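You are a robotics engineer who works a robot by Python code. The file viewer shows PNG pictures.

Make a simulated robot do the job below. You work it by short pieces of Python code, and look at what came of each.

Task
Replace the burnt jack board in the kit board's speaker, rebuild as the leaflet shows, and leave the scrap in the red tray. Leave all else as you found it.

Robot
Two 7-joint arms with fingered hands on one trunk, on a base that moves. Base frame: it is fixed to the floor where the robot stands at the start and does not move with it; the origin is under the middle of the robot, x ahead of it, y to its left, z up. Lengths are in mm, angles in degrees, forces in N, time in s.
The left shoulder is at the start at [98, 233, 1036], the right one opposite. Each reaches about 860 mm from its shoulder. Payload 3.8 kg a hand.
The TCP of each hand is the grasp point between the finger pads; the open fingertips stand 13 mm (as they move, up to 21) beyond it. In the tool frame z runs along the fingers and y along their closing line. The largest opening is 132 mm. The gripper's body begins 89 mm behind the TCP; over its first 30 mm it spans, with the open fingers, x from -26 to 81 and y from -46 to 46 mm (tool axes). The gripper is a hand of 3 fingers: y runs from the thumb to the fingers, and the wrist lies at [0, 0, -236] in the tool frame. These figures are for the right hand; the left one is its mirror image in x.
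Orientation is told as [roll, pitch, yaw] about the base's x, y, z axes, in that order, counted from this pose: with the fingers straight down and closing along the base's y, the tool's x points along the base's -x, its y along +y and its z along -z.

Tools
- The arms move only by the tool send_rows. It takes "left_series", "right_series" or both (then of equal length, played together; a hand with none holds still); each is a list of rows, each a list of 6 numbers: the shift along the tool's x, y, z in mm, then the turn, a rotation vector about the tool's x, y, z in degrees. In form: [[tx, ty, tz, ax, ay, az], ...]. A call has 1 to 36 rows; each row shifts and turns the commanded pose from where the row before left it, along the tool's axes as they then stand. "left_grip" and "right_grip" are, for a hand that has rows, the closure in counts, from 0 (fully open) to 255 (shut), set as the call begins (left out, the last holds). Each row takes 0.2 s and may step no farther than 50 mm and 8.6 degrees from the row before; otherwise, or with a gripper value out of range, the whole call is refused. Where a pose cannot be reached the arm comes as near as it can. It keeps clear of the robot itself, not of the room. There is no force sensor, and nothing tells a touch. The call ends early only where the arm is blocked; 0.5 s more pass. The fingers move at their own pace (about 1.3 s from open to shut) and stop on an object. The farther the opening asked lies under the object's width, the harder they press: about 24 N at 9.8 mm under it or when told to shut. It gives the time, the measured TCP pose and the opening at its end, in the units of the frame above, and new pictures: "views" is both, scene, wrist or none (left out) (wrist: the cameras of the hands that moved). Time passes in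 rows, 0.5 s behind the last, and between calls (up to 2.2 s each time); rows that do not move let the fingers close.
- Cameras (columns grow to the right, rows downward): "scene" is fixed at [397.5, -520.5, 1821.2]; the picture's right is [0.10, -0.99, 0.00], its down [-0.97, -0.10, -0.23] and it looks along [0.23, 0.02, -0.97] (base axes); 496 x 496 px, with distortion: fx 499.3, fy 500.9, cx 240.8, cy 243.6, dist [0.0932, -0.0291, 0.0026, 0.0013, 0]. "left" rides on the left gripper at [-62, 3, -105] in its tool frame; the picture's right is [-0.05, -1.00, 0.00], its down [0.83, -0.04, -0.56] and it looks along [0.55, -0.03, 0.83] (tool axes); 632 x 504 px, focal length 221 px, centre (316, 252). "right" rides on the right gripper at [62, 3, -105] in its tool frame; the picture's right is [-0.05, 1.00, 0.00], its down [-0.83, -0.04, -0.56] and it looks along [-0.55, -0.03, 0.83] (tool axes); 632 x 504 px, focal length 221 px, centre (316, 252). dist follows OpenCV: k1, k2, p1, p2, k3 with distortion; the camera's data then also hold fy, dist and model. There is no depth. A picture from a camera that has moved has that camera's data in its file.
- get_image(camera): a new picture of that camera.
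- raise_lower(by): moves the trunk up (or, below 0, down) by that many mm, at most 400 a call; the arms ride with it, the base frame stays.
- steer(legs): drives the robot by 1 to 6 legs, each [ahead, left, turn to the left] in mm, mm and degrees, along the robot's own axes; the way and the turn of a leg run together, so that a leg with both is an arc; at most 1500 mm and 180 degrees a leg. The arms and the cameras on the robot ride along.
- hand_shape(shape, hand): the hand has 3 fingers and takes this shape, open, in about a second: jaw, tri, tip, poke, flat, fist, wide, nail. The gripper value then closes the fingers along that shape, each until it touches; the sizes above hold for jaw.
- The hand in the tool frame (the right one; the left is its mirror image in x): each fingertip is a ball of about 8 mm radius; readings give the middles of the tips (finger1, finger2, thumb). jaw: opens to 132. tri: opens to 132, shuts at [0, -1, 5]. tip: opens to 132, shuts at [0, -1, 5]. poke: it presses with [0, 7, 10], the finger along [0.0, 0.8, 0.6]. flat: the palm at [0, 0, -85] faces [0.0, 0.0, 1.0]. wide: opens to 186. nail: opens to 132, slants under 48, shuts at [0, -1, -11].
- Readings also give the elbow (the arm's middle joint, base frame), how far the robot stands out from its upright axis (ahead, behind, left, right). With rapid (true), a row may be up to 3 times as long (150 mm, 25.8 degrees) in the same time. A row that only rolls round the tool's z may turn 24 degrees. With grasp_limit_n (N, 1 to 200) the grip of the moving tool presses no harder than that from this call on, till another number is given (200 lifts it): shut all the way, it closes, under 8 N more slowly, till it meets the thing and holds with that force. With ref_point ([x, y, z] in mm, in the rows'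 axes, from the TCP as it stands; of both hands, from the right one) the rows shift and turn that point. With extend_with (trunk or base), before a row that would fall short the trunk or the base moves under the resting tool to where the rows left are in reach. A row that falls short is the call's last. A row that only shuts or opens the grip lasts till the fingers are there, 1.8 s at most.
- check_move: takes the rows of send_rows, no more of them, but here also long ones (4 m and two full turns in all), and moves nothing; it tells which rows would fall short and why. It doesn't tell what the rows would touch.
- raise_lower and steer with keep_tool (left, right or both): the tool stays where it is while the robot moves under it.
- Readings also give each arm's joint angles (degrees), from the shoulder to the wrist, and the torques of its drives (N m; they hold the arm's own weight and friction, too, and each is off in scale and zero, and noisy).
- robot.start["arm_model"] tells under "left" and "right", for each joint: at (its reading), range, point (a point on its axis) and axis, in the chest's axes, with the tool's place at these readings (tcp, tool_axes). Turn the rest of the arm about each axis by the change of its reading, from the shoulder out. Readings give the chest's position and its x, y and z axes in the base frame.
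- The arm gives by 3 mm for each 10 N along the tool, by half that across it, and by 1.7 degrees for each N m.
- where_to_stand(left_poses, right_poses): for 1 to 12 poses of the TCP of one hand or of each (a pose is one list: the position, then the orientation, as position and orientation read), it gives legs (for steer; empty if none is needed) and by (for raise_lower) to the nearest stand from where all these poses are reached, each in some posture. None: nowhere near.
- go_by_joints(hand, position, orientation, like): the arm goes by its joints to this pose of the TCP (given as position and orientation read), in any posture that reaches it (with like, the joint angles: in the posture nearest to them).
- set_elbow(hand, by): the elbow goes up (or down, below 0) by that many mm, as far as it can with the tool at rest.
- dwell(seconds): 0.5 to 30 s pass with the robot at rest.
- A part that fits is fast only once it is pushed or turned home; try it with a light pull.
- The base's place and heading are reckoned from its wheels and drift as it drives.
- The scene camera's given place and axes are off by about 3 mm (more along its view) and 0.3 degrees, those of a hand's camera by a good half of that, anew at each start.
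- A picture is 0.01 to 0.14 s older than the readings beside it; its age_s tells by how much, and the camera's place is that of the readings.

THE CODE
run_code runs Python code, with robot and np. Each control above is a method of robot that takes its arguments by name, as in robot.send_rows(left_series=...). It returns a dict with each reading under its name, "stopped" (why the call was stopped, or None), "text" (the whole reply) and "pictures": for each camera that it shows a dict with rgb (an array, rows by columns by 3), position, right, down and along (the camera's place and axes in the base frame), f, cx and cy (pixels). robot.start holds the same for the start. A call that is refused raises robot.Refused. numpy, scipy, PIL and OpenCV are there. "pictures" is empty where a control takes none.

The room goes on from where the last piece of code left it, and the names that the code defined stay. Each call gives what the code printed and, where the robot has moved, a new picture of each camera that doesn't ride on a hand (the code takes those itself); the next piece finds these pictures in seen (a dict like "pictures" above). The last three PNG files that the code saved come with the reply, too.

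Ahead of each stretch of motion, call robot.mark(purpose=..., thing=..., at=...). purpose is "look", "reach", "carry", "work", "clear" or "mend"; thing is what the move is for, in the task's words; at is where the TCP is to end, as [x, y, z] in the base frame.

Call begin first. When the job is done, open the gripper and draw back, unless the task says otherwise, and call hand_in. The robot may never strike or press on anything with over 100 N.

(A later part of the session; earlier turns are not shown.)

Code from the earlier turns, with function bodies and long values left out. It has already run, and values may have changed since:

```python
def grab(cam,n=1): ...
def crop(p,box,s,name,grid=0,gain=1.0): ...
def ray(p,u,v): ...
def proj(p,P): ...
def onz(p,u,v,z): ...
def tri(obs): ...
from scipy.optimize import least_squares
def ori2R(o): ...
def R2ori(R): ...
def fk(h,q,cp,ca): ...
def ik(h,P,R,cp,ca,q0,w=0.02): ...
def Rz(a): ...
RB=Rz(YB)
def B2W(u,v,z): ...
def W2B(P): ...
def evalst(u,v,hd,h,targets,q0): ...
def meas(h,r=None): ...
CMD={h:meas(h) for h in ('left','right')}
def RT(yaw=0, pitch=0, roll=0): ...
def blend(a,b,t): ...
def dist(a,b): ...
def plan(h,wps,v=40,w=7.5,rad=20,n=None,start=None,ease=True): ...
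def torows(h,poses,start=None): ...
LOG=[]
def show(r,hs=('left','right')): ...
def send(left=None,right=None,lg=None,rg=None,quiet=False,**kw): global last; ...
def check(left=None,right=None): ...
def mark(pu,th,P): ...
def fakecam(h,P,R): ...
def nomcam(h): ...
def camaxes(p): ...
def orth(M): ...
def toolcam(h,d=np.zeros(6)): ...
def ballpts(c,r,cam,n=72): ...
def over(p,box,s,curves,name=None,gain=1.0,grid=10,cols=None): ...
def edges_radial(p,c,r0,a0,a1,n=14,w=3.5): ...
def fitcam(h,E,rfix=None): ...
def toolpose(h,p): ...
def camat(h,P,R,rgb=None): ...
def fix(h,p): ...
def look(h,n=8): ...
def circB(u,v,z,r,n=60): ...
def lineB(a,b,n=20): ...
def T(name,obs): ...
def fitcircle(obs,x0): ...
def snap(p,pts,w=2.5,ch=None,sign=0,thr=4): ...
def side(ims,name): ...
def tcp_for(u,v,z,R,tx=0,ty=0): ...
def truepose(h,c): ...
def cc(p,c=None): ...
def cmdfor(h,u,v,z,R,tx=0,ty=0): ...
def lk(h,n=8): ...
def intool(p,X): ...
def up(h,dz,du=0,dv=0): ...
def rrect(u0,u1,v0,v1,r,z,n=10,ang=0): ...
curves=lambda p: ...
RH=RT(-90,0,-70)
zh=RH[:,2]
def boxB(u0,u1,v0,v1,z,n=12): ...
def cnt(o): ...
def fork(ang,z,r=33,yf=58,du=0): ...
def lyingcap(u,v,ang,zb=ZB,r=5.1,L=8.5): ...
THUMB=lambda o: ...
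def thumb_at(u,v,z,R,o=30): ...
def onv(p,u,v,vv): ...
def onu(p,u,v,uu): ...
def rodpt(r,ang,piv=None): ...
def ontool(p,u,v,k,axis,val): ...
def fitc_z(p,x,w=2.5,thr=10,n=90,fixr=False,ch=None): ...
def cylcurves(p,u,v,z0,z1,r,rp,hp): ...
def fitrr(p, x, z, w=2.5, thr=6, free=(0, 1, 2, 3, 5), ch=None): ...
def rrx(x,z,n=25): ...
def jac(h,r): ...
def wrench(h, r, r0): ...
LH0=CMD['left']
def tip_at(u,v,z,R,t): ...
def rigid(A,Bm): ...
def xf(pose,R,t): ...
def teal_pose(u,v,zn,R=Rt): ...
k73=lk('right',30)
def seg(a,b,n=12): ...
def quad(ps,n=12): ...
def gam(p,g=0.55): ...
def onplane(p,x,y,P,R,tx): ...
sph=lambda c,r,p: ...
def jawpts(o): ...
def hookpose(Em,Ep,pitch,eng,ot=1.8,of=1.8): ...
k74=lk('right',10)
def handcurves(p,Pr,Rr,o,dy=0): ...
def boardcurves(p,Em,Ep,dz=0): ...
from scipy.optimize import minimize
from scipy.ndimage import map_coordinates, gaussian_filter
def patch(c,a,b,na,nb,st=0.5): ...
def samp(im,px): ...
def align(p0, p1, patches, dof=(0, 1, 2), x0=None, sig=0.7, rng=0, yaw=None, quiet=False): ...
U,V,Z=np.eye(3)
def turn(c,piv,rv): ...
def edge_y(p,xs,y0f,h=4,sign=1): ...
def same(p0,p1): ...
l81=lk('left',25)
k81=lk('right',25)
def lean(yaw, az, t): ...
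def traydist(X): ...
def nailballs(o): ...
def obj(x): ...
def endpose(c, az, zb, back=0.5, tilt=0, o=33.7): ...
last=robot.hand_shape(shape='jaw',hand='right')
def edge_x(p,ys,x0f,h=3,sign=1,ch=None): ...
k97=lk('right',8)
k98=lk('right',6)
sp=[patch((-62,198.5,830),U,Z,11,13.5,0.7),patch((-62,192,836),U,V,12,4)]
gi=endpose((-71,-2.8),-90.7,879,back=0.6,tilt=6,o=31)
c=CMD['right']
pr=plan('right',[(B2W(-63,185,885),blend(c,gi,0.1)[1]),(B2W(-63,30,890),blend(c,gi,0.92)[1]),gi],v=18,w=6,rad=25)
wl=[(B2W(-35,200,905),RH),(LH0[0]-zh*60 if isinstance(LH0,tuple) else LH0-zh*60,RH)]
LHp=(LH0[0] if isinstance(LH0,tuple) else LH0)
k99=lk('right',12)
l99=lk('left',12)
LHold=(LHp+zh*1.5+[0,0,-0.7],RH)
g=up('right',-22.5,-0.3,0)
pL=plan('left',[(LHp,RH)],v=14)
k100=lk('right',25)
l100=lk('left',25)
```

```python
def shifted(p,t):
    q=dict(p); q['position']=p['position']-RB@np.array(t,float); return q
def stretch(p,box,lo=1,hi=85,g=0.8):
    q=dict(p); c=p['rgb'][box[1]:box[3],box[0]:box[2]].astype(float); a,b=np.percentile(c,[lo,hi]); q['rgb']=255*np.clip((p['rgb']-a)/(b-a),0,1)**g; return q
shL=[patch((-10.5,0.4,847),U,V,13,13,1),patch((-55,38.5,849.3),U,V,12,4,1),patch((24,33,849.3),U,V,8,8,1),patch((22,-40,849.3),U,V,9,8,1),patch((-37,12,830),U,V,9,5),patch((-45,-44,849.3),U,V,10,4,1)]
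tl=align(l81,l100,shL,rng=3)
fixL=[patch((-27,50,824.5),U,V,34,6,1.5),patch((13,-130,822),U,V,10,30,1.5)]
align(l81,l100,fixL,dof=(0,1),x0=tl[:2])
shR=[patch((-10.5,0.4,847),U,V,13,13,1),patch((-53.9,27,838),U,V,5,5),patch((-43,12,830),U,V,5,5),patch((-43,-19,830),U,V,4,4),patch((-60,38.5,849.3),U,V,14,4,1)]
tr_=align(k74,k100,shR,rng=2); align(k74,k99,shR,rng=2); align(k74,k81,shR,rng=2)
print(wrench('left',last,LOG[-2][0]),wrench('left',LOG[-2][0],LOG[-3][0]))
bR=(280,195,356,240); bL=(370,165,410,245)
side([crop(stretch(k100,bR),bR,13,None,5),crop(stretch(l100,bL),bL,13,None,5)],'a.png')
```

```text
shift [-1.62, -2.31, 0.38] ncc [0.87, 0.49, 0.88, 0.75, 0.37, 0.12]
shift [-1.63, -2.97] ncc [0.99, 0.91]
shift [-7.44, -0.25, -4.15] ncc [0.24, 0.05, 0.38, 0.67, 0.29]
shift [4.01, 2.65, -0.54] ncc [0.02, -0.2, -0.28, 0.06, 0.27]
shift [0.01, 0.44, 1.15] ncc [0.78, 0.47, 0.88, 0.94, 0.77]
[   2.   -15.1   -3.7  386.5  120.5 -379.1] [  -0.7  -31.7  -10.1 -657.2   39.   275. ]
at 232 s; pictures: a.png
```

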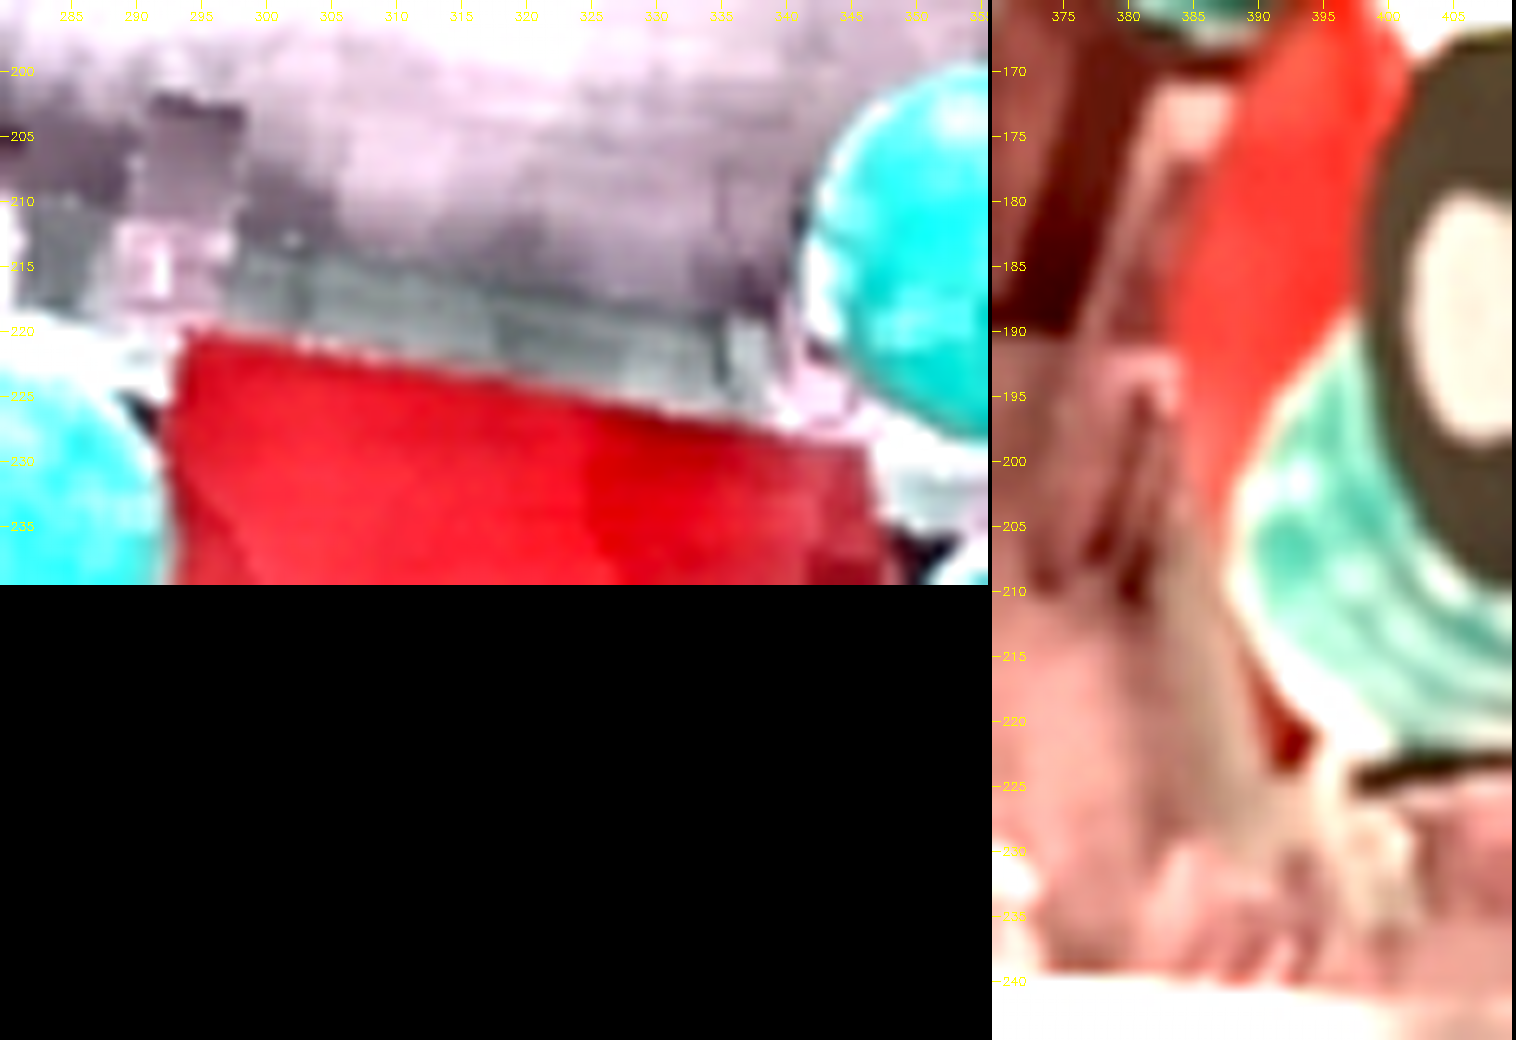

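```python
rL0=LOG[-3][0]
mark('mend','speaker shell',LHp)
b=(LHp-zh*6+[0,0,0.5],RH)
send(left=[b,b],lg=0); r1=last
send(left=plan('left',[(LHp,RH)],n=3)); print(wrench('left',last,r1),last['left_fingertips'])
```

```text
left B [-25.6  35.2 838.7] err [-0.3  0.8  1.4] [-0.1  0.  -0.1] open 116.6 q [70.9, 52.6, -46.8, 125.8, -94.2, 35.5, -111.6] elbow [-113.8  537.4  863.5]
left B [-25.4  31.9 836.8] err [-0.1  3.1  2. ] [-0.  -0.2 -0.1] open 132.1 q [71.2, 51.8, -47.5, 125.2, -95.5, 35.4, -110.9] elbow [-111.5  531.3  858.6]
[   0.5  -35.   -10.5 -336.4  103.6  307.2] [[-12.1, 73.7, 4.8], [12.4, 74.1, 5.2], [-0.6, -74.9, 3.7]]
at 234 s; pictures: scene
```

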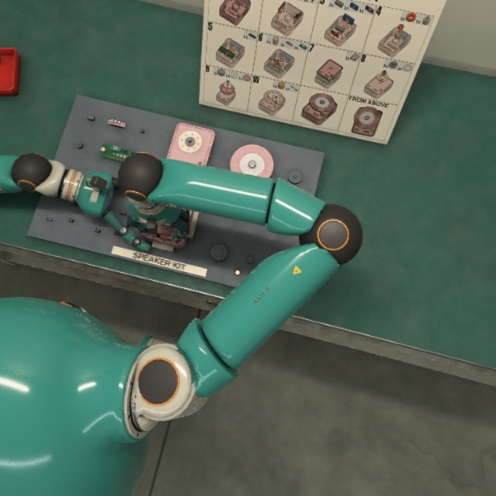

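```python
rr=last
mark('mend','left elbow off the bench',LHp)
last=robot.set_elbow(hand='left',by=60); LOG.append((last,dict(CMD)))
print(last['stopped'],W2B(last['left_position']),W2B(last['left_elbow']),last['left_joint angles'])
print(rr['left_joint torques'],r1['left_joint torques'],last['left_joint torques'])
for r,c in LOG:
    if r['time_s'] in (35.2,37.1,163.4) or r['time_s']>227: print(r['time_s'],W2B(r['left_elbow']),r['left_joint torques'])
```

```text
None [-25.6  28.8 835.8] [-86.7 541.9 925.3] [83.9, 58.9, -63.7, 125.7, -91.9, 21.3, -109.0]
[8.07, -7.16, 5.82, 2.91, 0.17, -0.84, 0.04] [11.28, 5.05, 6.59, 2.57, 0.3, -0.9, -0.01] [11.52, 4.97, 6.57, 1.71, 0.19, -0.79, -0.02]
35.2 [-99.5 540.5 896.3] [12.41, 4.81, 6.52, 1.89, 0.09, -0.78, 0.08]
37.1 [-98.7 541.3 899.5] [12.47, 4.47, 6.46, 1.99, 0.08, -0.83, 0.09]
163.4 [-96.4 541.2 899.5] [10.76, 4.74, 4.73, 1.39, 0.11, 0.02, 0.03]
227.7 [-141.7  577.3  883.7] [10.45, 6.53, 6.35, 2.16, 0.22, -0.83, 0.09]
229.8 [-112.8  533.3  862.2] [6.85, -5.32, 5.96, 2.96, 0.22, -0.79, 0.03]
231.8 [-114.4  532.3  860.1] [6.58, -9.8, 5.1, 2.68, 0.15, -0.53, -0.06]
232.7 [-113.8  537.4  863.5] [11.28, 5.05, 6.59, 2.57, 0.3, -0.9, -0.01]
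233.8 [-111.5  531.3  858.6] [8.07, -7.16, 5.82, 2.91, 0.17, -0.84, 0.04]
234.7 [-86.7 541.9 925.3] [11.52, 4.97, 6.57, 1.71, 0.19, -0.79, -0.02]
at 235 s; pictures: scene
```

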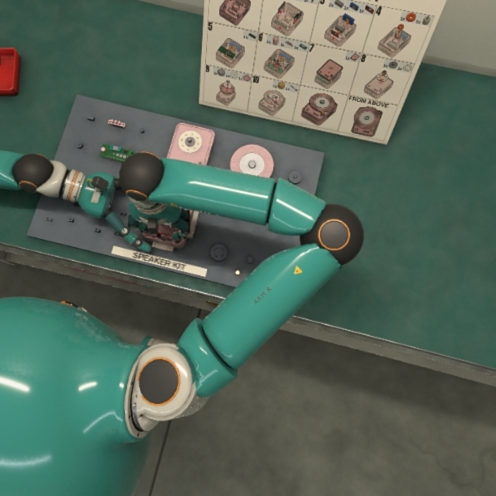

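```python
mark('reach','speaker shell',LHold[0])
send(left=[(LHp,RH)]*3+[LHold]*2,lg=255)
k100=lk('right',30); l100=lk('left',30); print(last['right_fingertips'],last['left_fingertips'],last['left_joint torques'])
tl=align(l81,l100,shL[:4],rng=2); align(l81,l100,fixL,dof=(0,1),x0=tl[:2])
bR=(280,195,356,240); bL=(370,165,410,245)
side([crop(stretch(k100,bR,1,97),bR,13,None,5),crop(stretch(l100,bL,1,97),bL,13,None,5)],'a.png')
```

```text
left B [-25.8  28.4 835.3] err [-0.5  1.   1.8] [-0.2  0.  -0. ] open 105.2 q [83.7, 58.7, -63.7, 125.6, -92.0, 21.5, -109.0] elbow [-89.  544.6 919.4]
right settled B [-63.6  -4.2 861.1] minus cmd [ 0.5 -2.4  0.6] [-0.19, -0.11, 0.07]
left settled B [-26.3  28.  834.3] minus cmd [-1.   0.5  0.8] [-0.06, 0.08, -0.11]
[[11.4, 19.9, 4.5], [-11.7, 24.4, 4.9], [-0.1, -23.3, 3.8]] [[-11.8, 59.3, 5.9], [12.1, 60.1, 4.9], [0.5, -61.5, 4.2]] [11.61, 4.27, 5.81, 1.54, 0.04, -0.46, 0.09]
shift [0.66, -0.83, -1.32] ncc [0.88, 0.52, 0.94, 0.77]
shift [0.67, 0.01] ncc [0.99, 0.96]
at 237 s; pictures: scene, a.png
```

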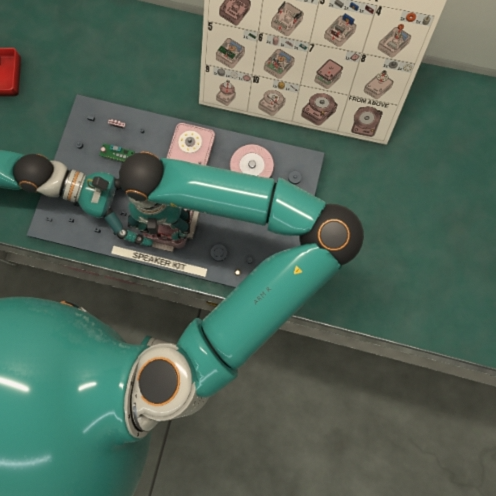

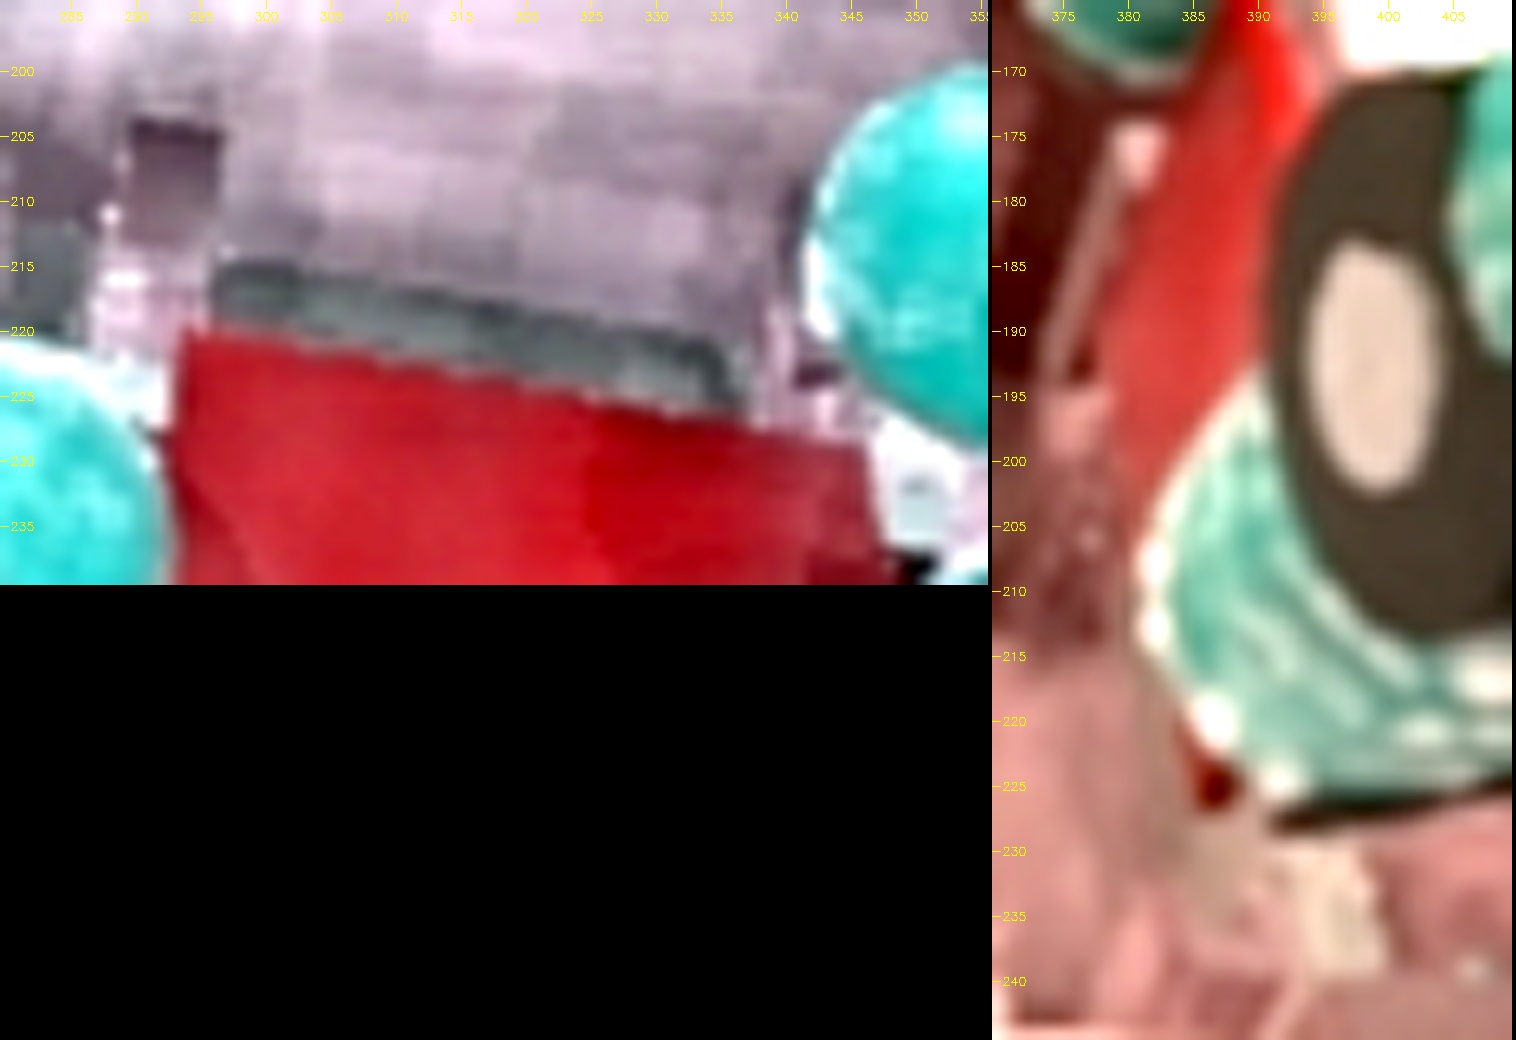

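```python
def slotmodel(uc=-72.05,vc=-2.8,yaw=-0.7,zt=829.3,zb=815,hw=1.25,lip=2.2,hl=18.45,ins=2.8,end=2.3):
    Q=Rz(yaw)[:2,:2]; tops=[];bots=[]
    for s in (-1,1):
        ps=[(hw+lip,hl-ins),(hw+lip,hl+end),(-hw-lip,hl+end),(-hw-lip,hl-ins),(-hw,hl-ins),(-hw,hl),(hw,hl),(hw,hl-ins)]
        ps=[np.r_[Q@np.array([a,s*b])+[uc,vc],zt] for a,b in ps]
        tops.append(quad(ps,6)); b0,b1=ps[0].copy(),ps[1].copy(); b0[2]=b1[2]=zb
        bots.append(np.vstack([seg(b0,b1,6),seg(b0,ps[0],8),seg(b1,ps[1],8)]))
    return np.vstack(tops),np.vstack(bots)
tp_,bt_=slotmodel()
k81s=shifted(k81,[0,0.44,1.15])
a=over(stretch(k81,(285,165,355,200),1,99),(285,165,355,200),14,[proj(k81s,tp_),proj(k81s,bt_)],None,1,5)
b=over(stretch(l81,(368,188,400,245),1,99),(368,188,400,245),16,[proj(l81,tp_),proj(l81,bt_)],None,1,5)
c_=over(stretch(k73,(310,145,335,222),1,90),(310,145,335,222),12,[proj(k73,tp_),proj(k73,bt_)],None,1,5)
side([a,b,c_],'a.png')
a=over(stretch(k100,bR,1,97),bR,13,[proj(k100,tp_),proj(k100,bt_)],None,1,5)
b=over(stretch(l100,(368,185,400,245),1,97),(368,185,400,245),16,[proj(l100,tp_),proj(l100,bt_)],None,1,5)
side([a,b],'b.png')
```

```text
at 237 s; pictures: a.png, b.png
```

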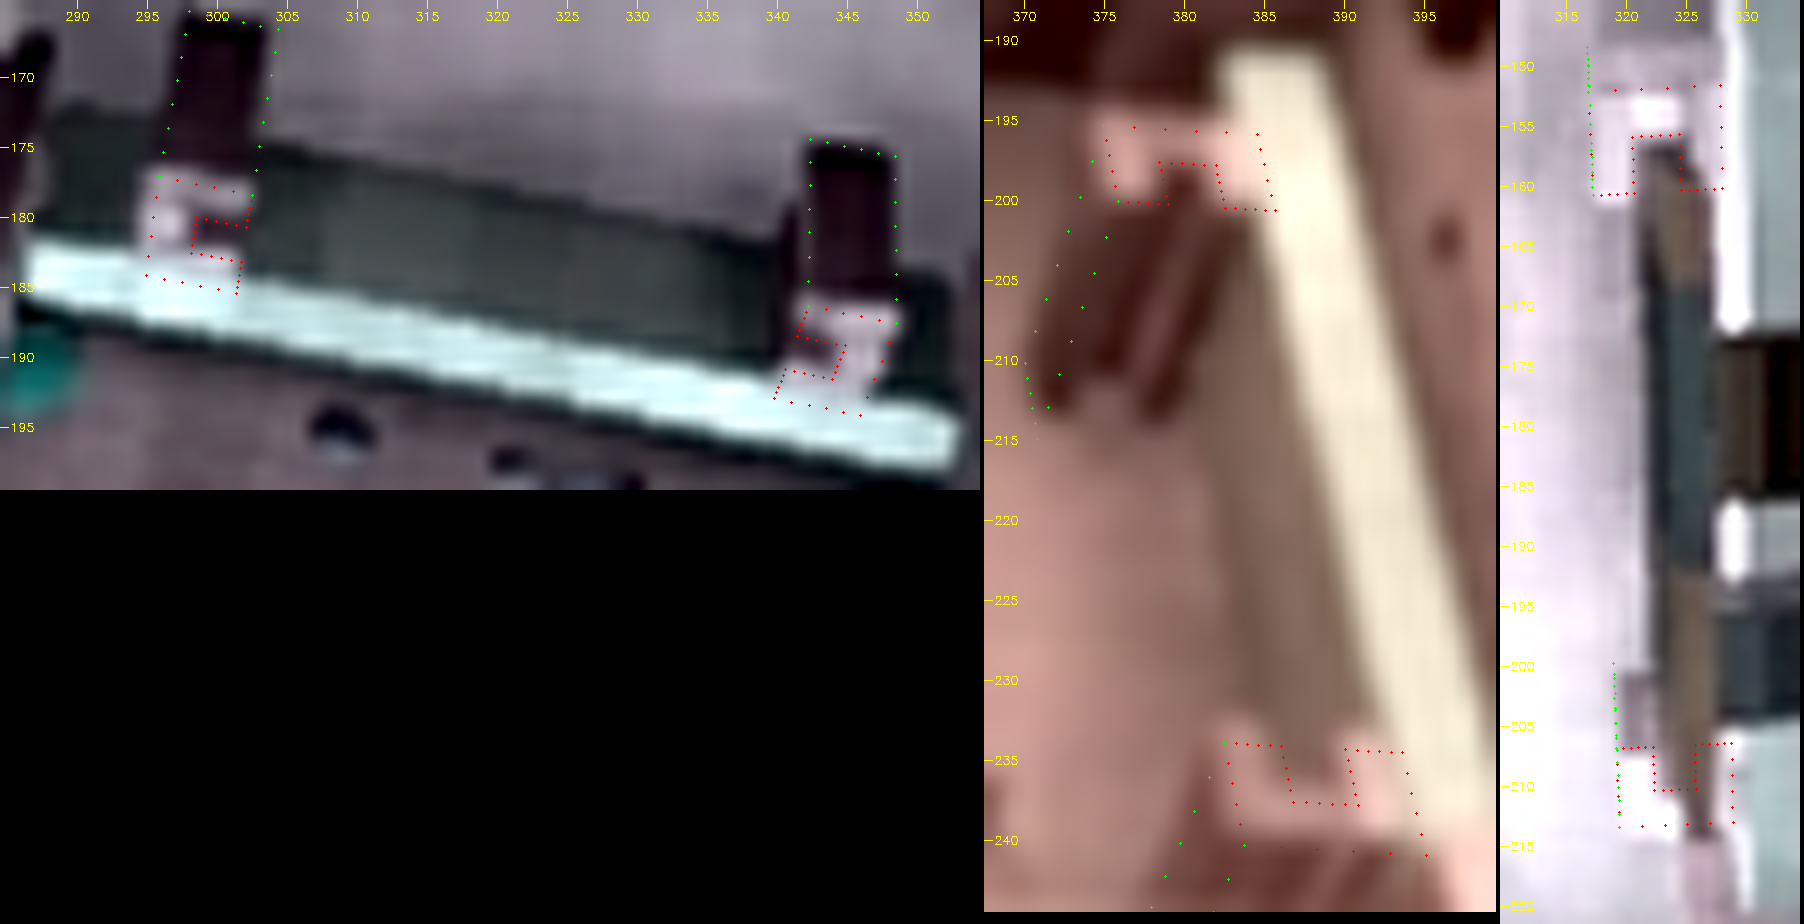

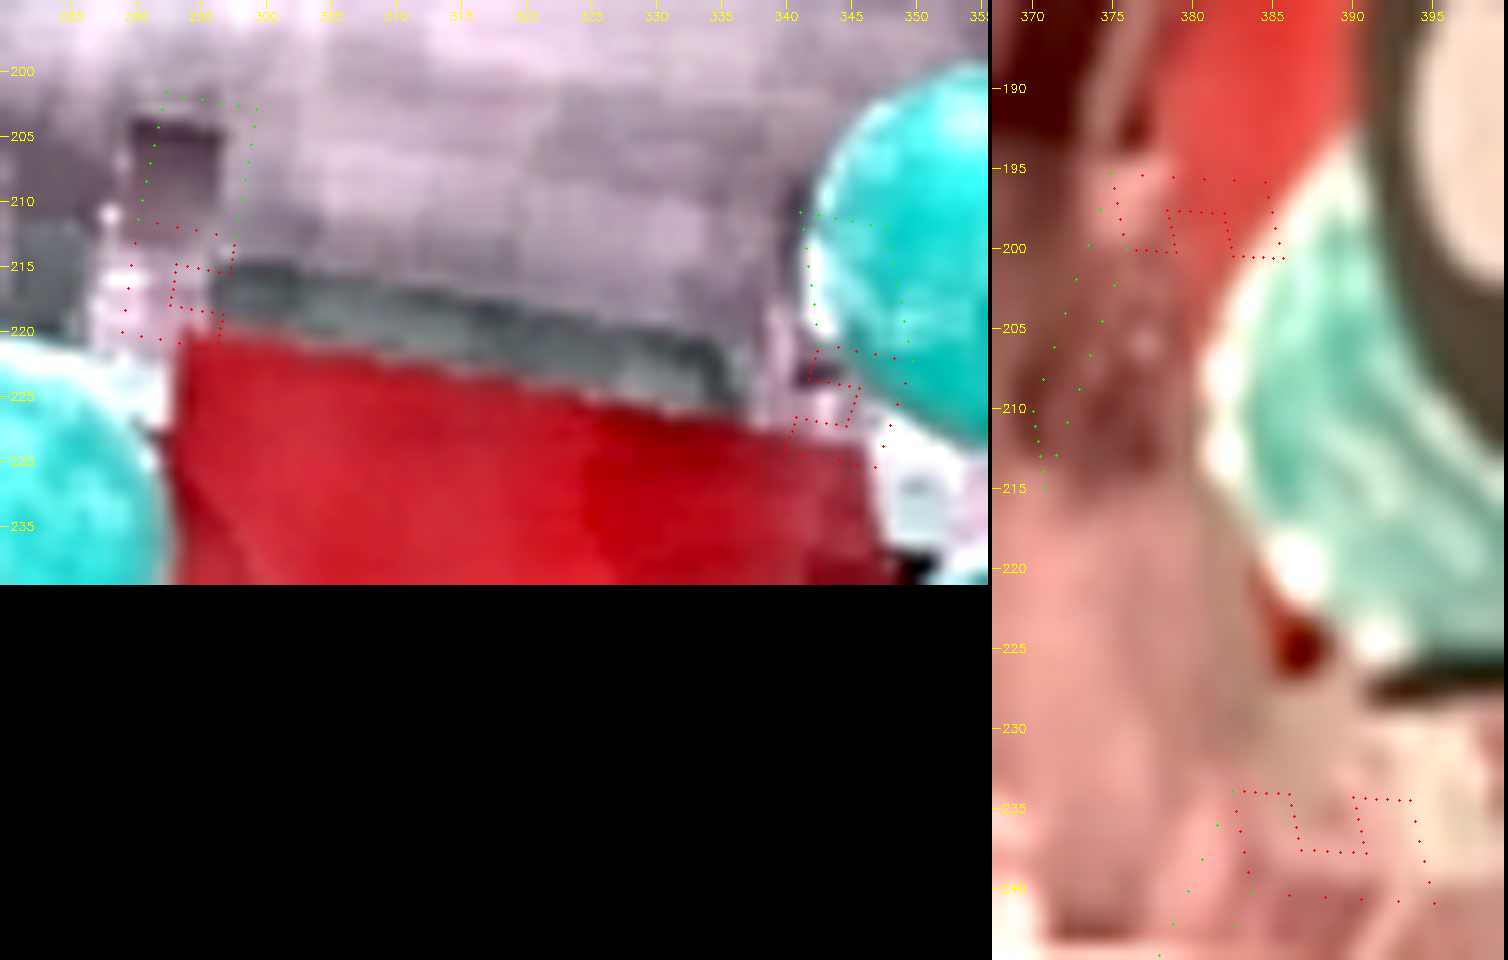

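```python
SM=dict(uc=-72.05,vc=-2.55,hl=18.7)
def spt(a,b,z): return B2W(*(Rz(-0.7)[:2,:2]@np.array([a,b])+[SM['uc'],SM['vc']]),z)
def reg(p,obs,prior=0.05):
    f=lambda t:np.r_[np.concatenate([proj(shifted(p,t),X)[0]-np.array(px) for X,px in obs]),prior*t]
    s=least_squares(f,np.zeros(3)); return shifted(p,s.x),s.x,np.abs(s.fun[:-3]).max()
def pshift(p,dx,dy): q=dict(p); q['cx']=p['cx']+dx; q['cy']=p['cy']+dy; return q
def imshift(p0,p1,box):
    a=np.sqrt(p0['rgb'][box[1]:box[3],box[0]:box[2]].astype(np.float32)).mean(2); best=None
    g1=np.sqrt(p1['rgb'].astype(np.float32)).mean(2); yy,xx=np.mgrid[box[1]:box[3],box[0]:box[2]]
    hp=lambda m:m-gaussian_filter(m,2.5)
    a=hp(a); a/=np.linalg.norm(a)
    def c(d): b=hp(map_coordinates(g1,[yy+d[1],xx+d[0]],order=3)); return -np.sum(a*b)/np.linalg.norm(b)
    x=min(([i,j] for i in np.arange(-3,3.1,1) for j in np.arange(-3,3.1,1)),key=c)
    s=minimize(c,x,method='Nelder-Mead',options=dict(initial_simplex=[x,[x[0]+.5,x[1]],[x[0],x[1]+.5]],xatol=.02)); return s.x.round(2).tolist(),round(-s.fun,2)
for box in [(355,228,378,252),(395,228,428,255),(315,190,348,240),(262,172,312,225),(378,229,400,246),(345,180,378,216)]: print(box,imshift(l81,l100,box))
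obsR=[(spt(3.45,21,815),(289.7,203.6)),(spt(3.45,15.9,815),(297.0,204.7)),(spt(3.45,15.9,829.3),(295.7,214.3)),(spt(-3.45,21,829.3),(286.4,221.6))]
k100s,t_,e_=reg(k100,obsR,0.3); print(t_,e_)
l100s=pshift(l100,-0.6-1.2,-0.7+0.4)
Bp=T('+v bottom back',[(k100s,293.5,219.8),(l100s,385.3,226.8)]); Bm=T('-v bottom back',[(k100s,346.2,229.2),(l100s,377.3,192.5)])
print('want',W2B(spt(0.8,18,829.3)),W2B(spt(0.8,-18,829.3)))
tp_,bt_=slotmodel(**SM)
a=over(stretch(k100,bR,1,97),bR,13,[proj(k100s,tp_),proj(k100s,bt_)],None,1,5)
b=over(stretch(l100,(368,185,400,245),1,97),(368,185,400,245),16,[proj(l100s,tp_),proj(l100s,bt_)],None,1,5)
side([a,b],'b.png')
for z in (858,859,860,861): print(z,W2B(onz(k100s,300,242.2,z)),W2B(onz(k100s,345,248.8,z)))
```

```text
(355, 228, 378, 252) ([0.08, 0.07], np.float64(0.8))
(395, 228, 428, 255) ([-0.5, -0.43], np.float64(0.75))
(315, 190, 348, 240) ([-0.84, 0.5], np.float64(0.61))
(262, 172, 312, 225) ([-0.6, 0.75], np.float64(0.83))
(378, 229, 400, 246) ([1.44, 0.52], np.float64(0.57))
(345, 180, 378, 216) ([-1.28, 0.39], np.float64(0.66))
[-1.3  0.9  0.5] 0.45301200993225166
+v bottom back [-68.6  13.8 836.4] [0.2, 0.2]
-v bottom back [-70.9 -22.6 832.6] [0.2, 0.2]
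want [-71.   15.4 829.3] [-71.5 -20.6 829.3]
858 [-69.1   7.8 858. ] [-68.8 -19.  858. ]
859 [-68.4   7.9 859. ] [-68.  -18.7 859. ]
860 [-67.6   7.9 860. ] [-67.2 -18.4 860. ]
861 [-66.9   7.9 861. ] [-66.5 -18.1 861. ]
at 237 s; pictures: b.png
```

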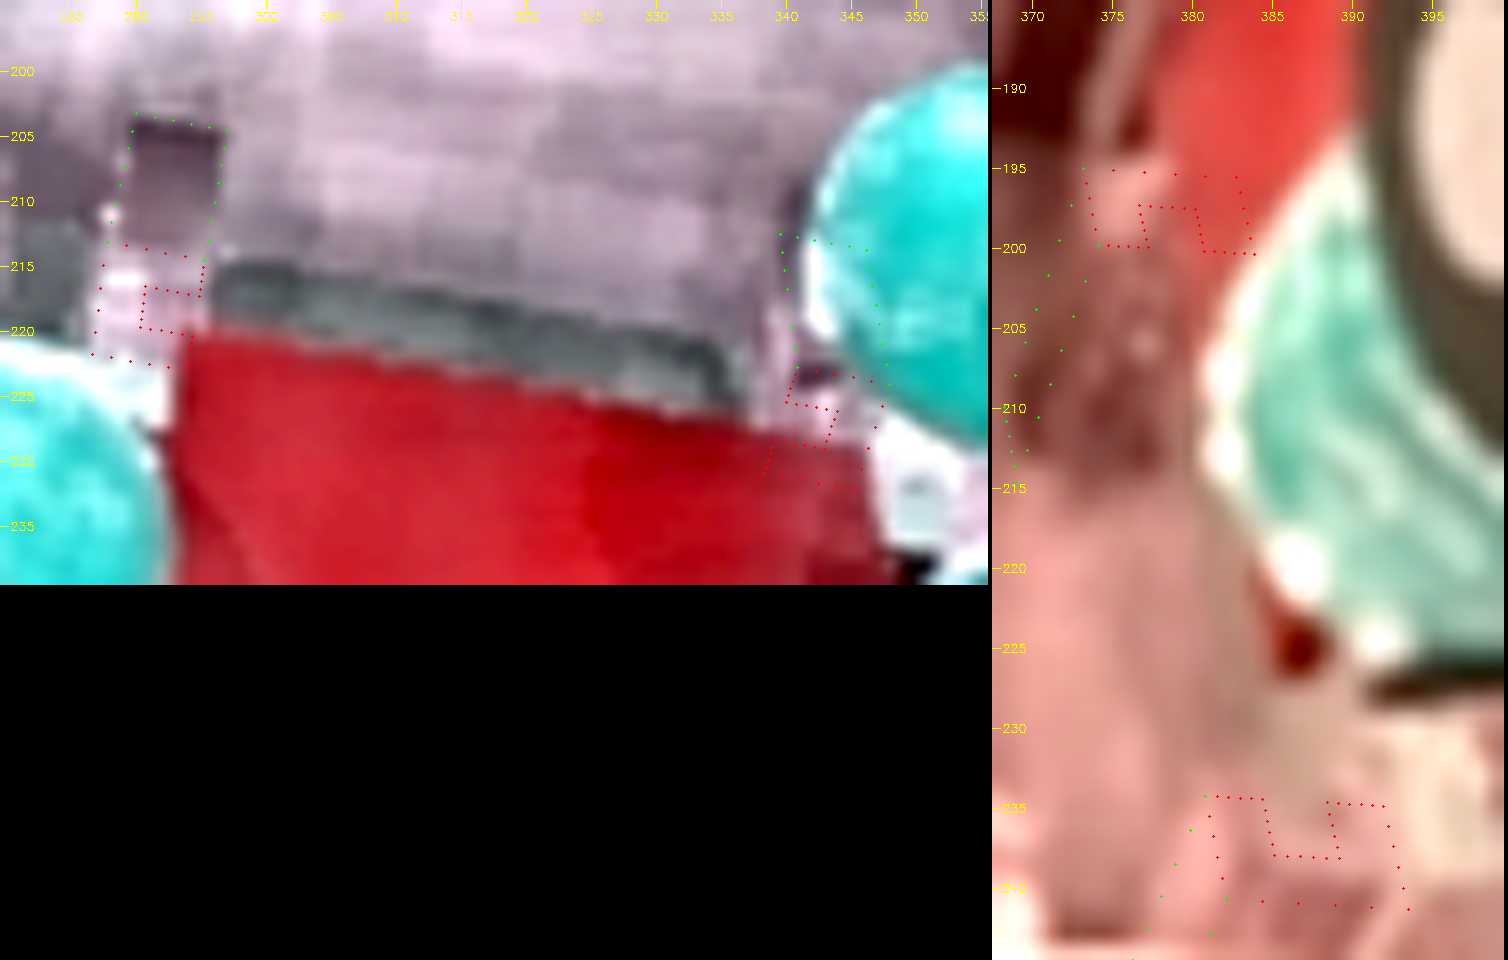

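```python
g=up('right',-5,-2.3,1.5)
mark('carry','spare jack board',g[0])
send(right=[up('right',-1.5,-1.8,1.2),up('right',-3.5,-2.3,1.5),g])
k101=lk('right',30); l101=lk('left',30)
l101s=pshift(l101,-1.5,-0.8); k101s=shifted(k101,t_)
bL2=(368,185,400,245); bR=(280,200,356,240)
a=over(stretch(k101,bR,1,97),bR,13,[proj(k101s,tp_),proj(k101s,bt_)],None,1,5)
b=over(stretch(l101,bL2,1,97),bL2,16,[proj(l101s,tp_)],None,1,5)
side([a,b,crop(stretch(l101,bL2,1,97),bL2,16,None,5)],'a.png')
crop(stretch(k101,bR,1,97),bR,16,'b.png',5)
```

```text
right B [-66.4  -2.3 854.7] err [-0.  -2.  -0.8] [-0.1 -0.2  0.2] open 30.3 q [121.3, 67.4, -73.1, 131.3, -71.6, 87.8, -11.5] elbow [ -61.5 -298.5 1093.2]
right settled B [-65.8  -0.7 856.8] minus cmd [ 0.6 -0.4  1.3] [-0.12, -0.02, 0.07]
left settled B [-26.3  27.6 834.2] minus cmd [-1.   0.2  0.7] [-0.05, 0.06, -0.12]
at 238 s; pictures: scene, b.png
```

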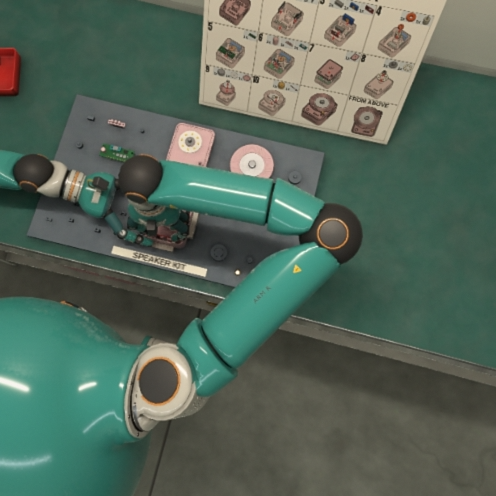

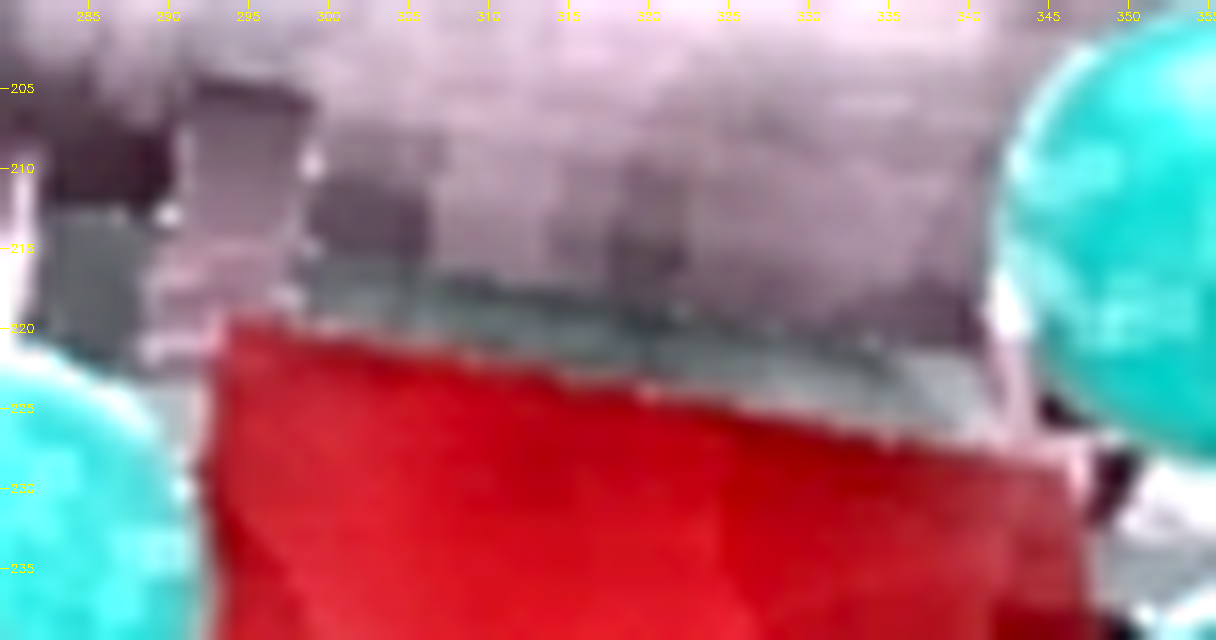

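```python
obsR=[(spt(3.45,21,815),(291.6,204.2)),(spt(3.45,15.9,815),(299.0,205.4)),(spt(3.45,15.9,829.3),(298.2,215.5)),(spt(-3.45,21,829.3),(288.4,222.5))]
k101s,t1,e_=reg(k101,obsR,0.3); print(t1,e_)
a=over(stretch(k101,bR,1,97),bR,11,[proj(k101s,tp_),proj(k101s,bt_)],None,1,5)
b=over(stretch(l101,bL2,1,97),bL2,15,[proj(l101s,tp_)],None,1,5)
side([a,b,crop(stretch(l101,bL2,1,97),bL2,15,None,5)],'a.png')
for z in (830.5,831.5,832.5): print(z,W2B(onz(k101s,293.4,219.6,z)),W2B(onz(k101s,346.2,228.9,z)))
```

```text
[-1.3  0.8  0.2] 0.658813445275598
830.5 [-71.3  15.6 830.5] [-71.6 -20.3 830.5]
831.5 [-70.6  15.5 831.5] [-71.  -20.  831.5]
832.5 [-70.   15.5 832.5] [-70.3 -19.7 832.5]
at 238 s; pictures: a.png
```

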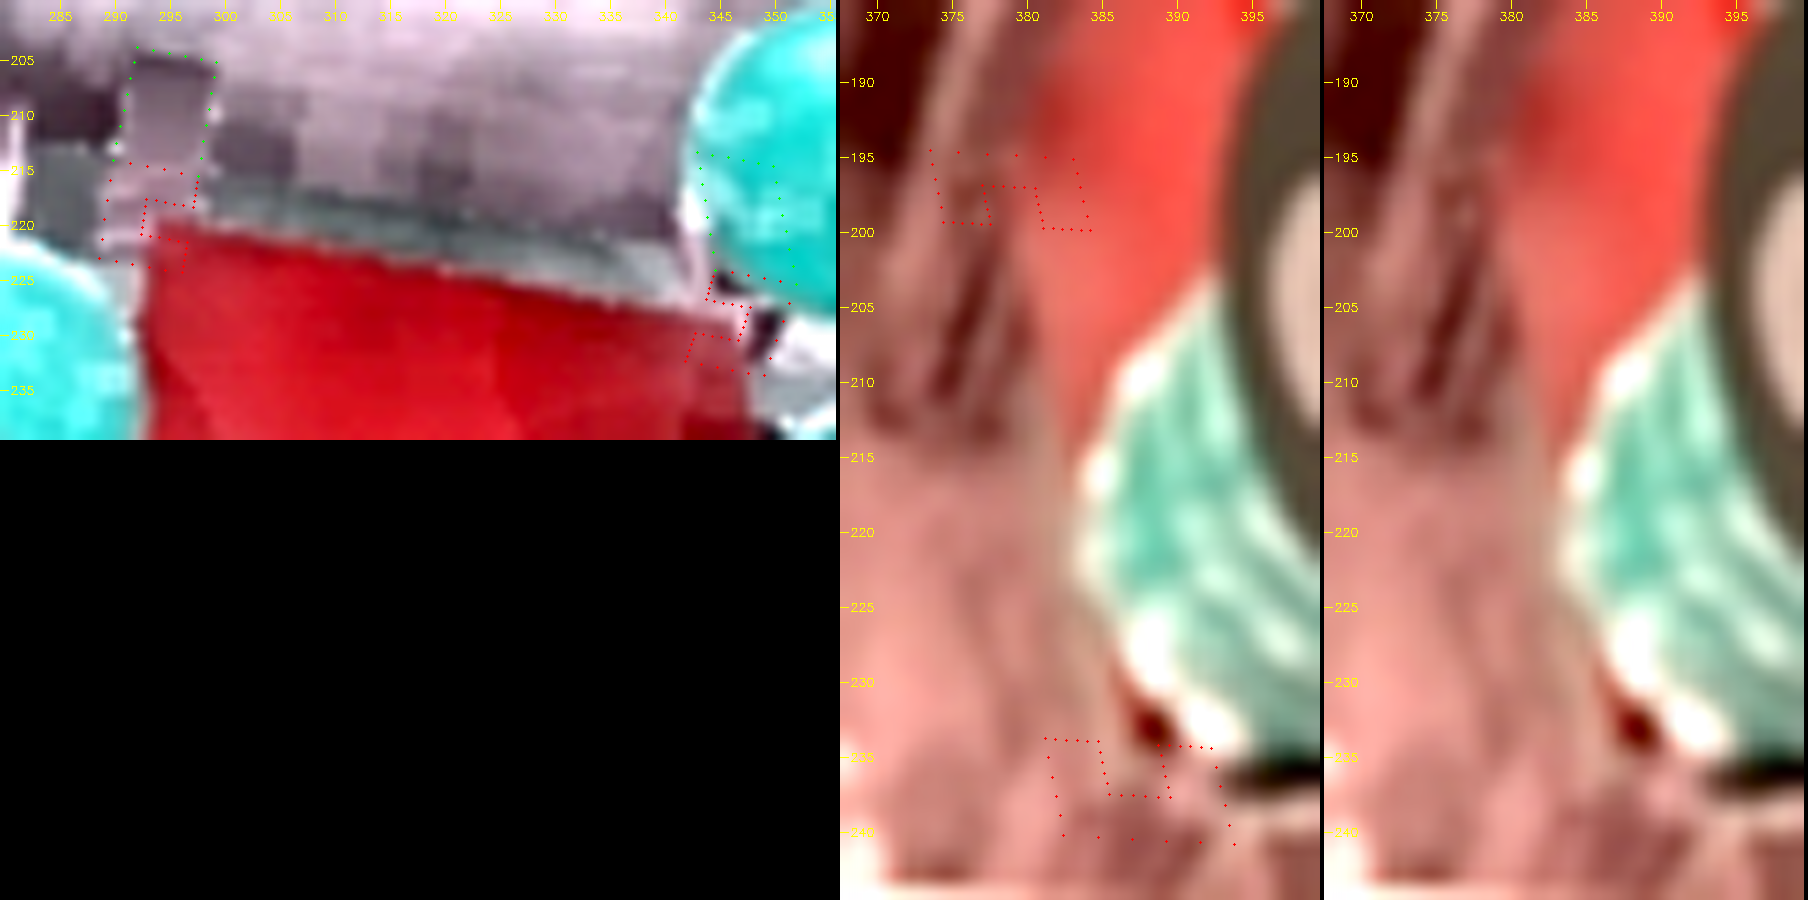

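```python
r0=last
mark('work','spare jack board',up('right',-4)[0])
send(right=[up('right',-1.2,-0.15,-0.2),up('right',-2.4,-0.15,-0.2),up('right',-3.4,-0.15,-0.2),up('right',-4.0,-0.15,-0.2)])
k102=lk('right',30); l102=lk('left',30); print(last['right_fingertips'],wrench('right',last,r0))
bR2=(280,200,356,260)
side([crop(stretch(k102,bR2,1,97),bR2,13,None,5),crop(stretch(l102,bL2,1,97),bL2,15,None,5)],'a.png')
d=(k102['rgb'].astype(float)-k101['rgb'].astype(float))*3+128
crop(np.clip(d,0,255).astype(np.uint8),bR2,10,'b.png',5)
```

```text
right B [-66.3  -1.4 851.7] err [ 0.3 -0.9  0.2] [-0.1 -0.2  0.2] open 30.5 q [120.8, 67.2, -73.3, 131.4, -72.2, 87.6, -11.5] elbow [ -57.6 -298.8 1091.6]
right settled B [-66.2  -1.5 852.2] minus cmd [ 0.4 -1.   0.7] [-0.08, -0.03, 0.04]
left settled B [-26.3  27.6 834.2] minus cmd [-1.   0.2  0.7] [-0.06, 0.06, -0.13]
[[11.4, 19.9, 4.5], [-11.7, 24.4, 4.9], [-0.1, -23.3, 3.8]] [  0.2   0.4  -1.5 -22.2  13.   13.8]
at 239 s; pictures: scene, a.png, b.png
```

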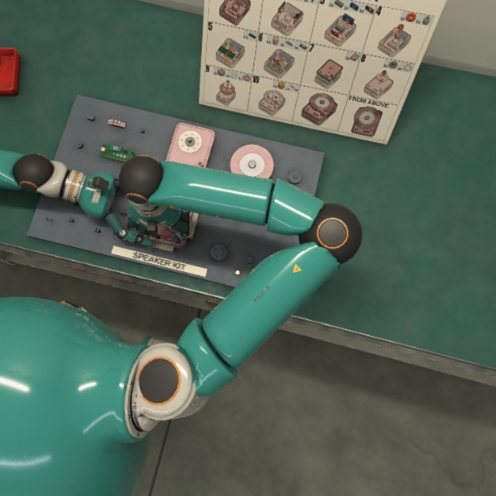

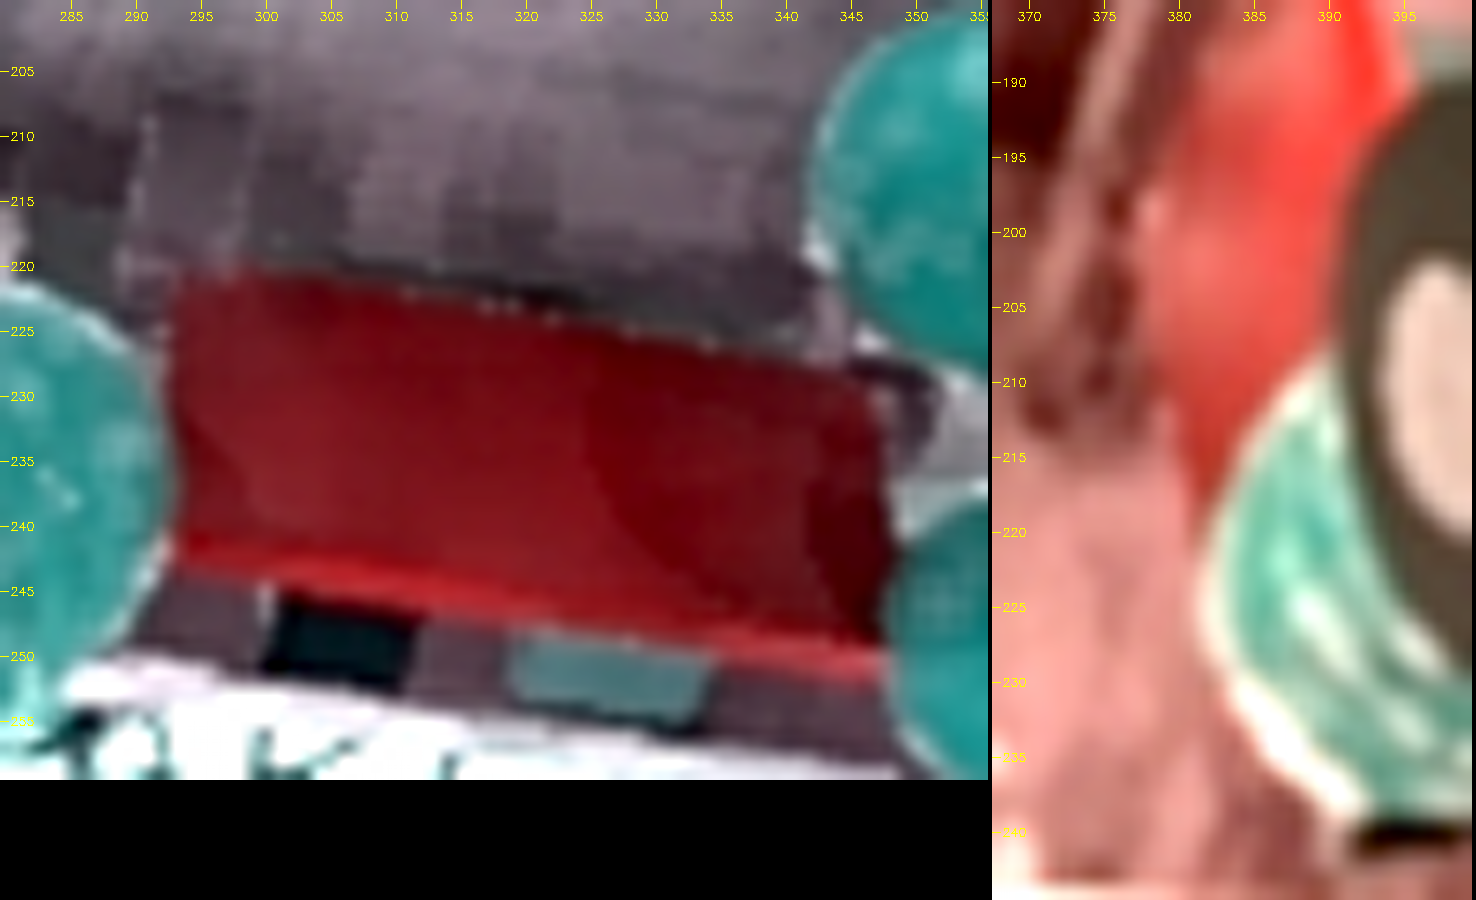

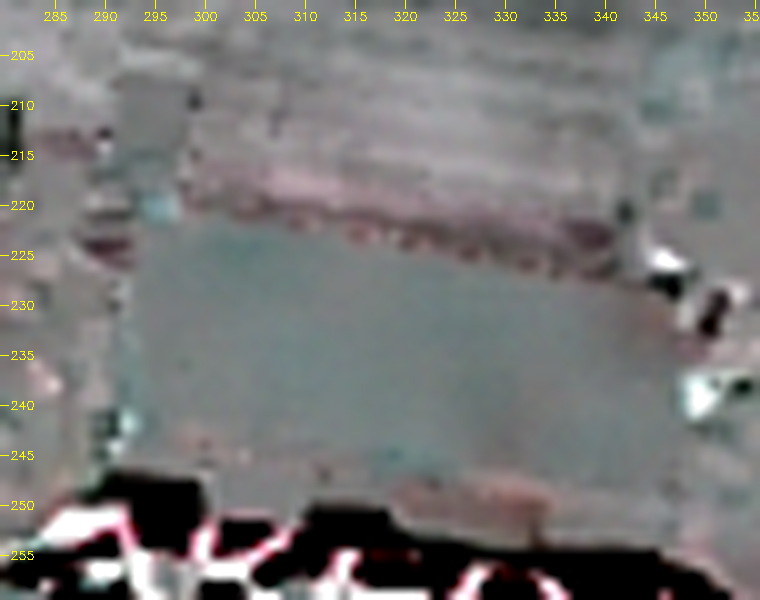

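```python
mark('work','spare jack board',up('right',-1.2)[0])
send(right=[up('right',-0.7),up('right',-1.2)])
k103=lk('right',12); print(last['right_fingertips'],wrench('right',last,r0))
mark('clear','spare jack board',up('right',8)[0])
send(right=[CMD['right'],CMD['right'],up('right',1),up('right',5,0.8),up('right',9,1.5)],rg=cnt(38))
k104=lk('right',20); l104=lk('left',20)
side([crop(stretch(k103,bR2,1,97),bR2,9,None,5),crop(stretch(k104,(280,190,356,250),1,97),(280,190,356,250),9,None,5),crop(stretch(l104,(360,175,410,250),1,97),(360,175,410,250),9,None,5)],'a.png')
```

```text
right B [-66.3  -1.  851.2] err [ 0.3 -0.5  0.9] [-0.  -0.1  0.1] open 30.8 q [120.7, 67.2, -73.3, 131.4, -72.3, 87.5, -11.5] elbow [ -58.2 -299.  1092. ]
right settled B [-66.3  -1.4 852.5] minus cmd [ 0.2 -0.9  2.1] [-0.01, -0.15, 0.07]
[[11.4, 19.9, 4.5], [-11.7, 24.4, 4.9], [-0.1, -23.3, 3.8]] [   0.    -0.2   -6.1   47.7 -169.7    1.3]
right B [-62.8  -1.4 859.6] err [ 2.2 -0.9  0.3] [-0.1 -0.2  0.2] open 38.6 q [122.8, 67.6, -73.9, 130.8, -70.7, 87.6, -12.1] elbow [ -61.  -300.7 1100.9]
right settled B [-64.1  -1.9 859.2] minus cmd [ 1.  -1.3 -0.1] [-0.08, -0.07, 0.01]
left settled B [-26.3  27.7 834.2] minus cmd [-1.   0.2  0.6] [-0.05, 0.06, -0.13]
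at 241 s; pictures: scene, a.png
```

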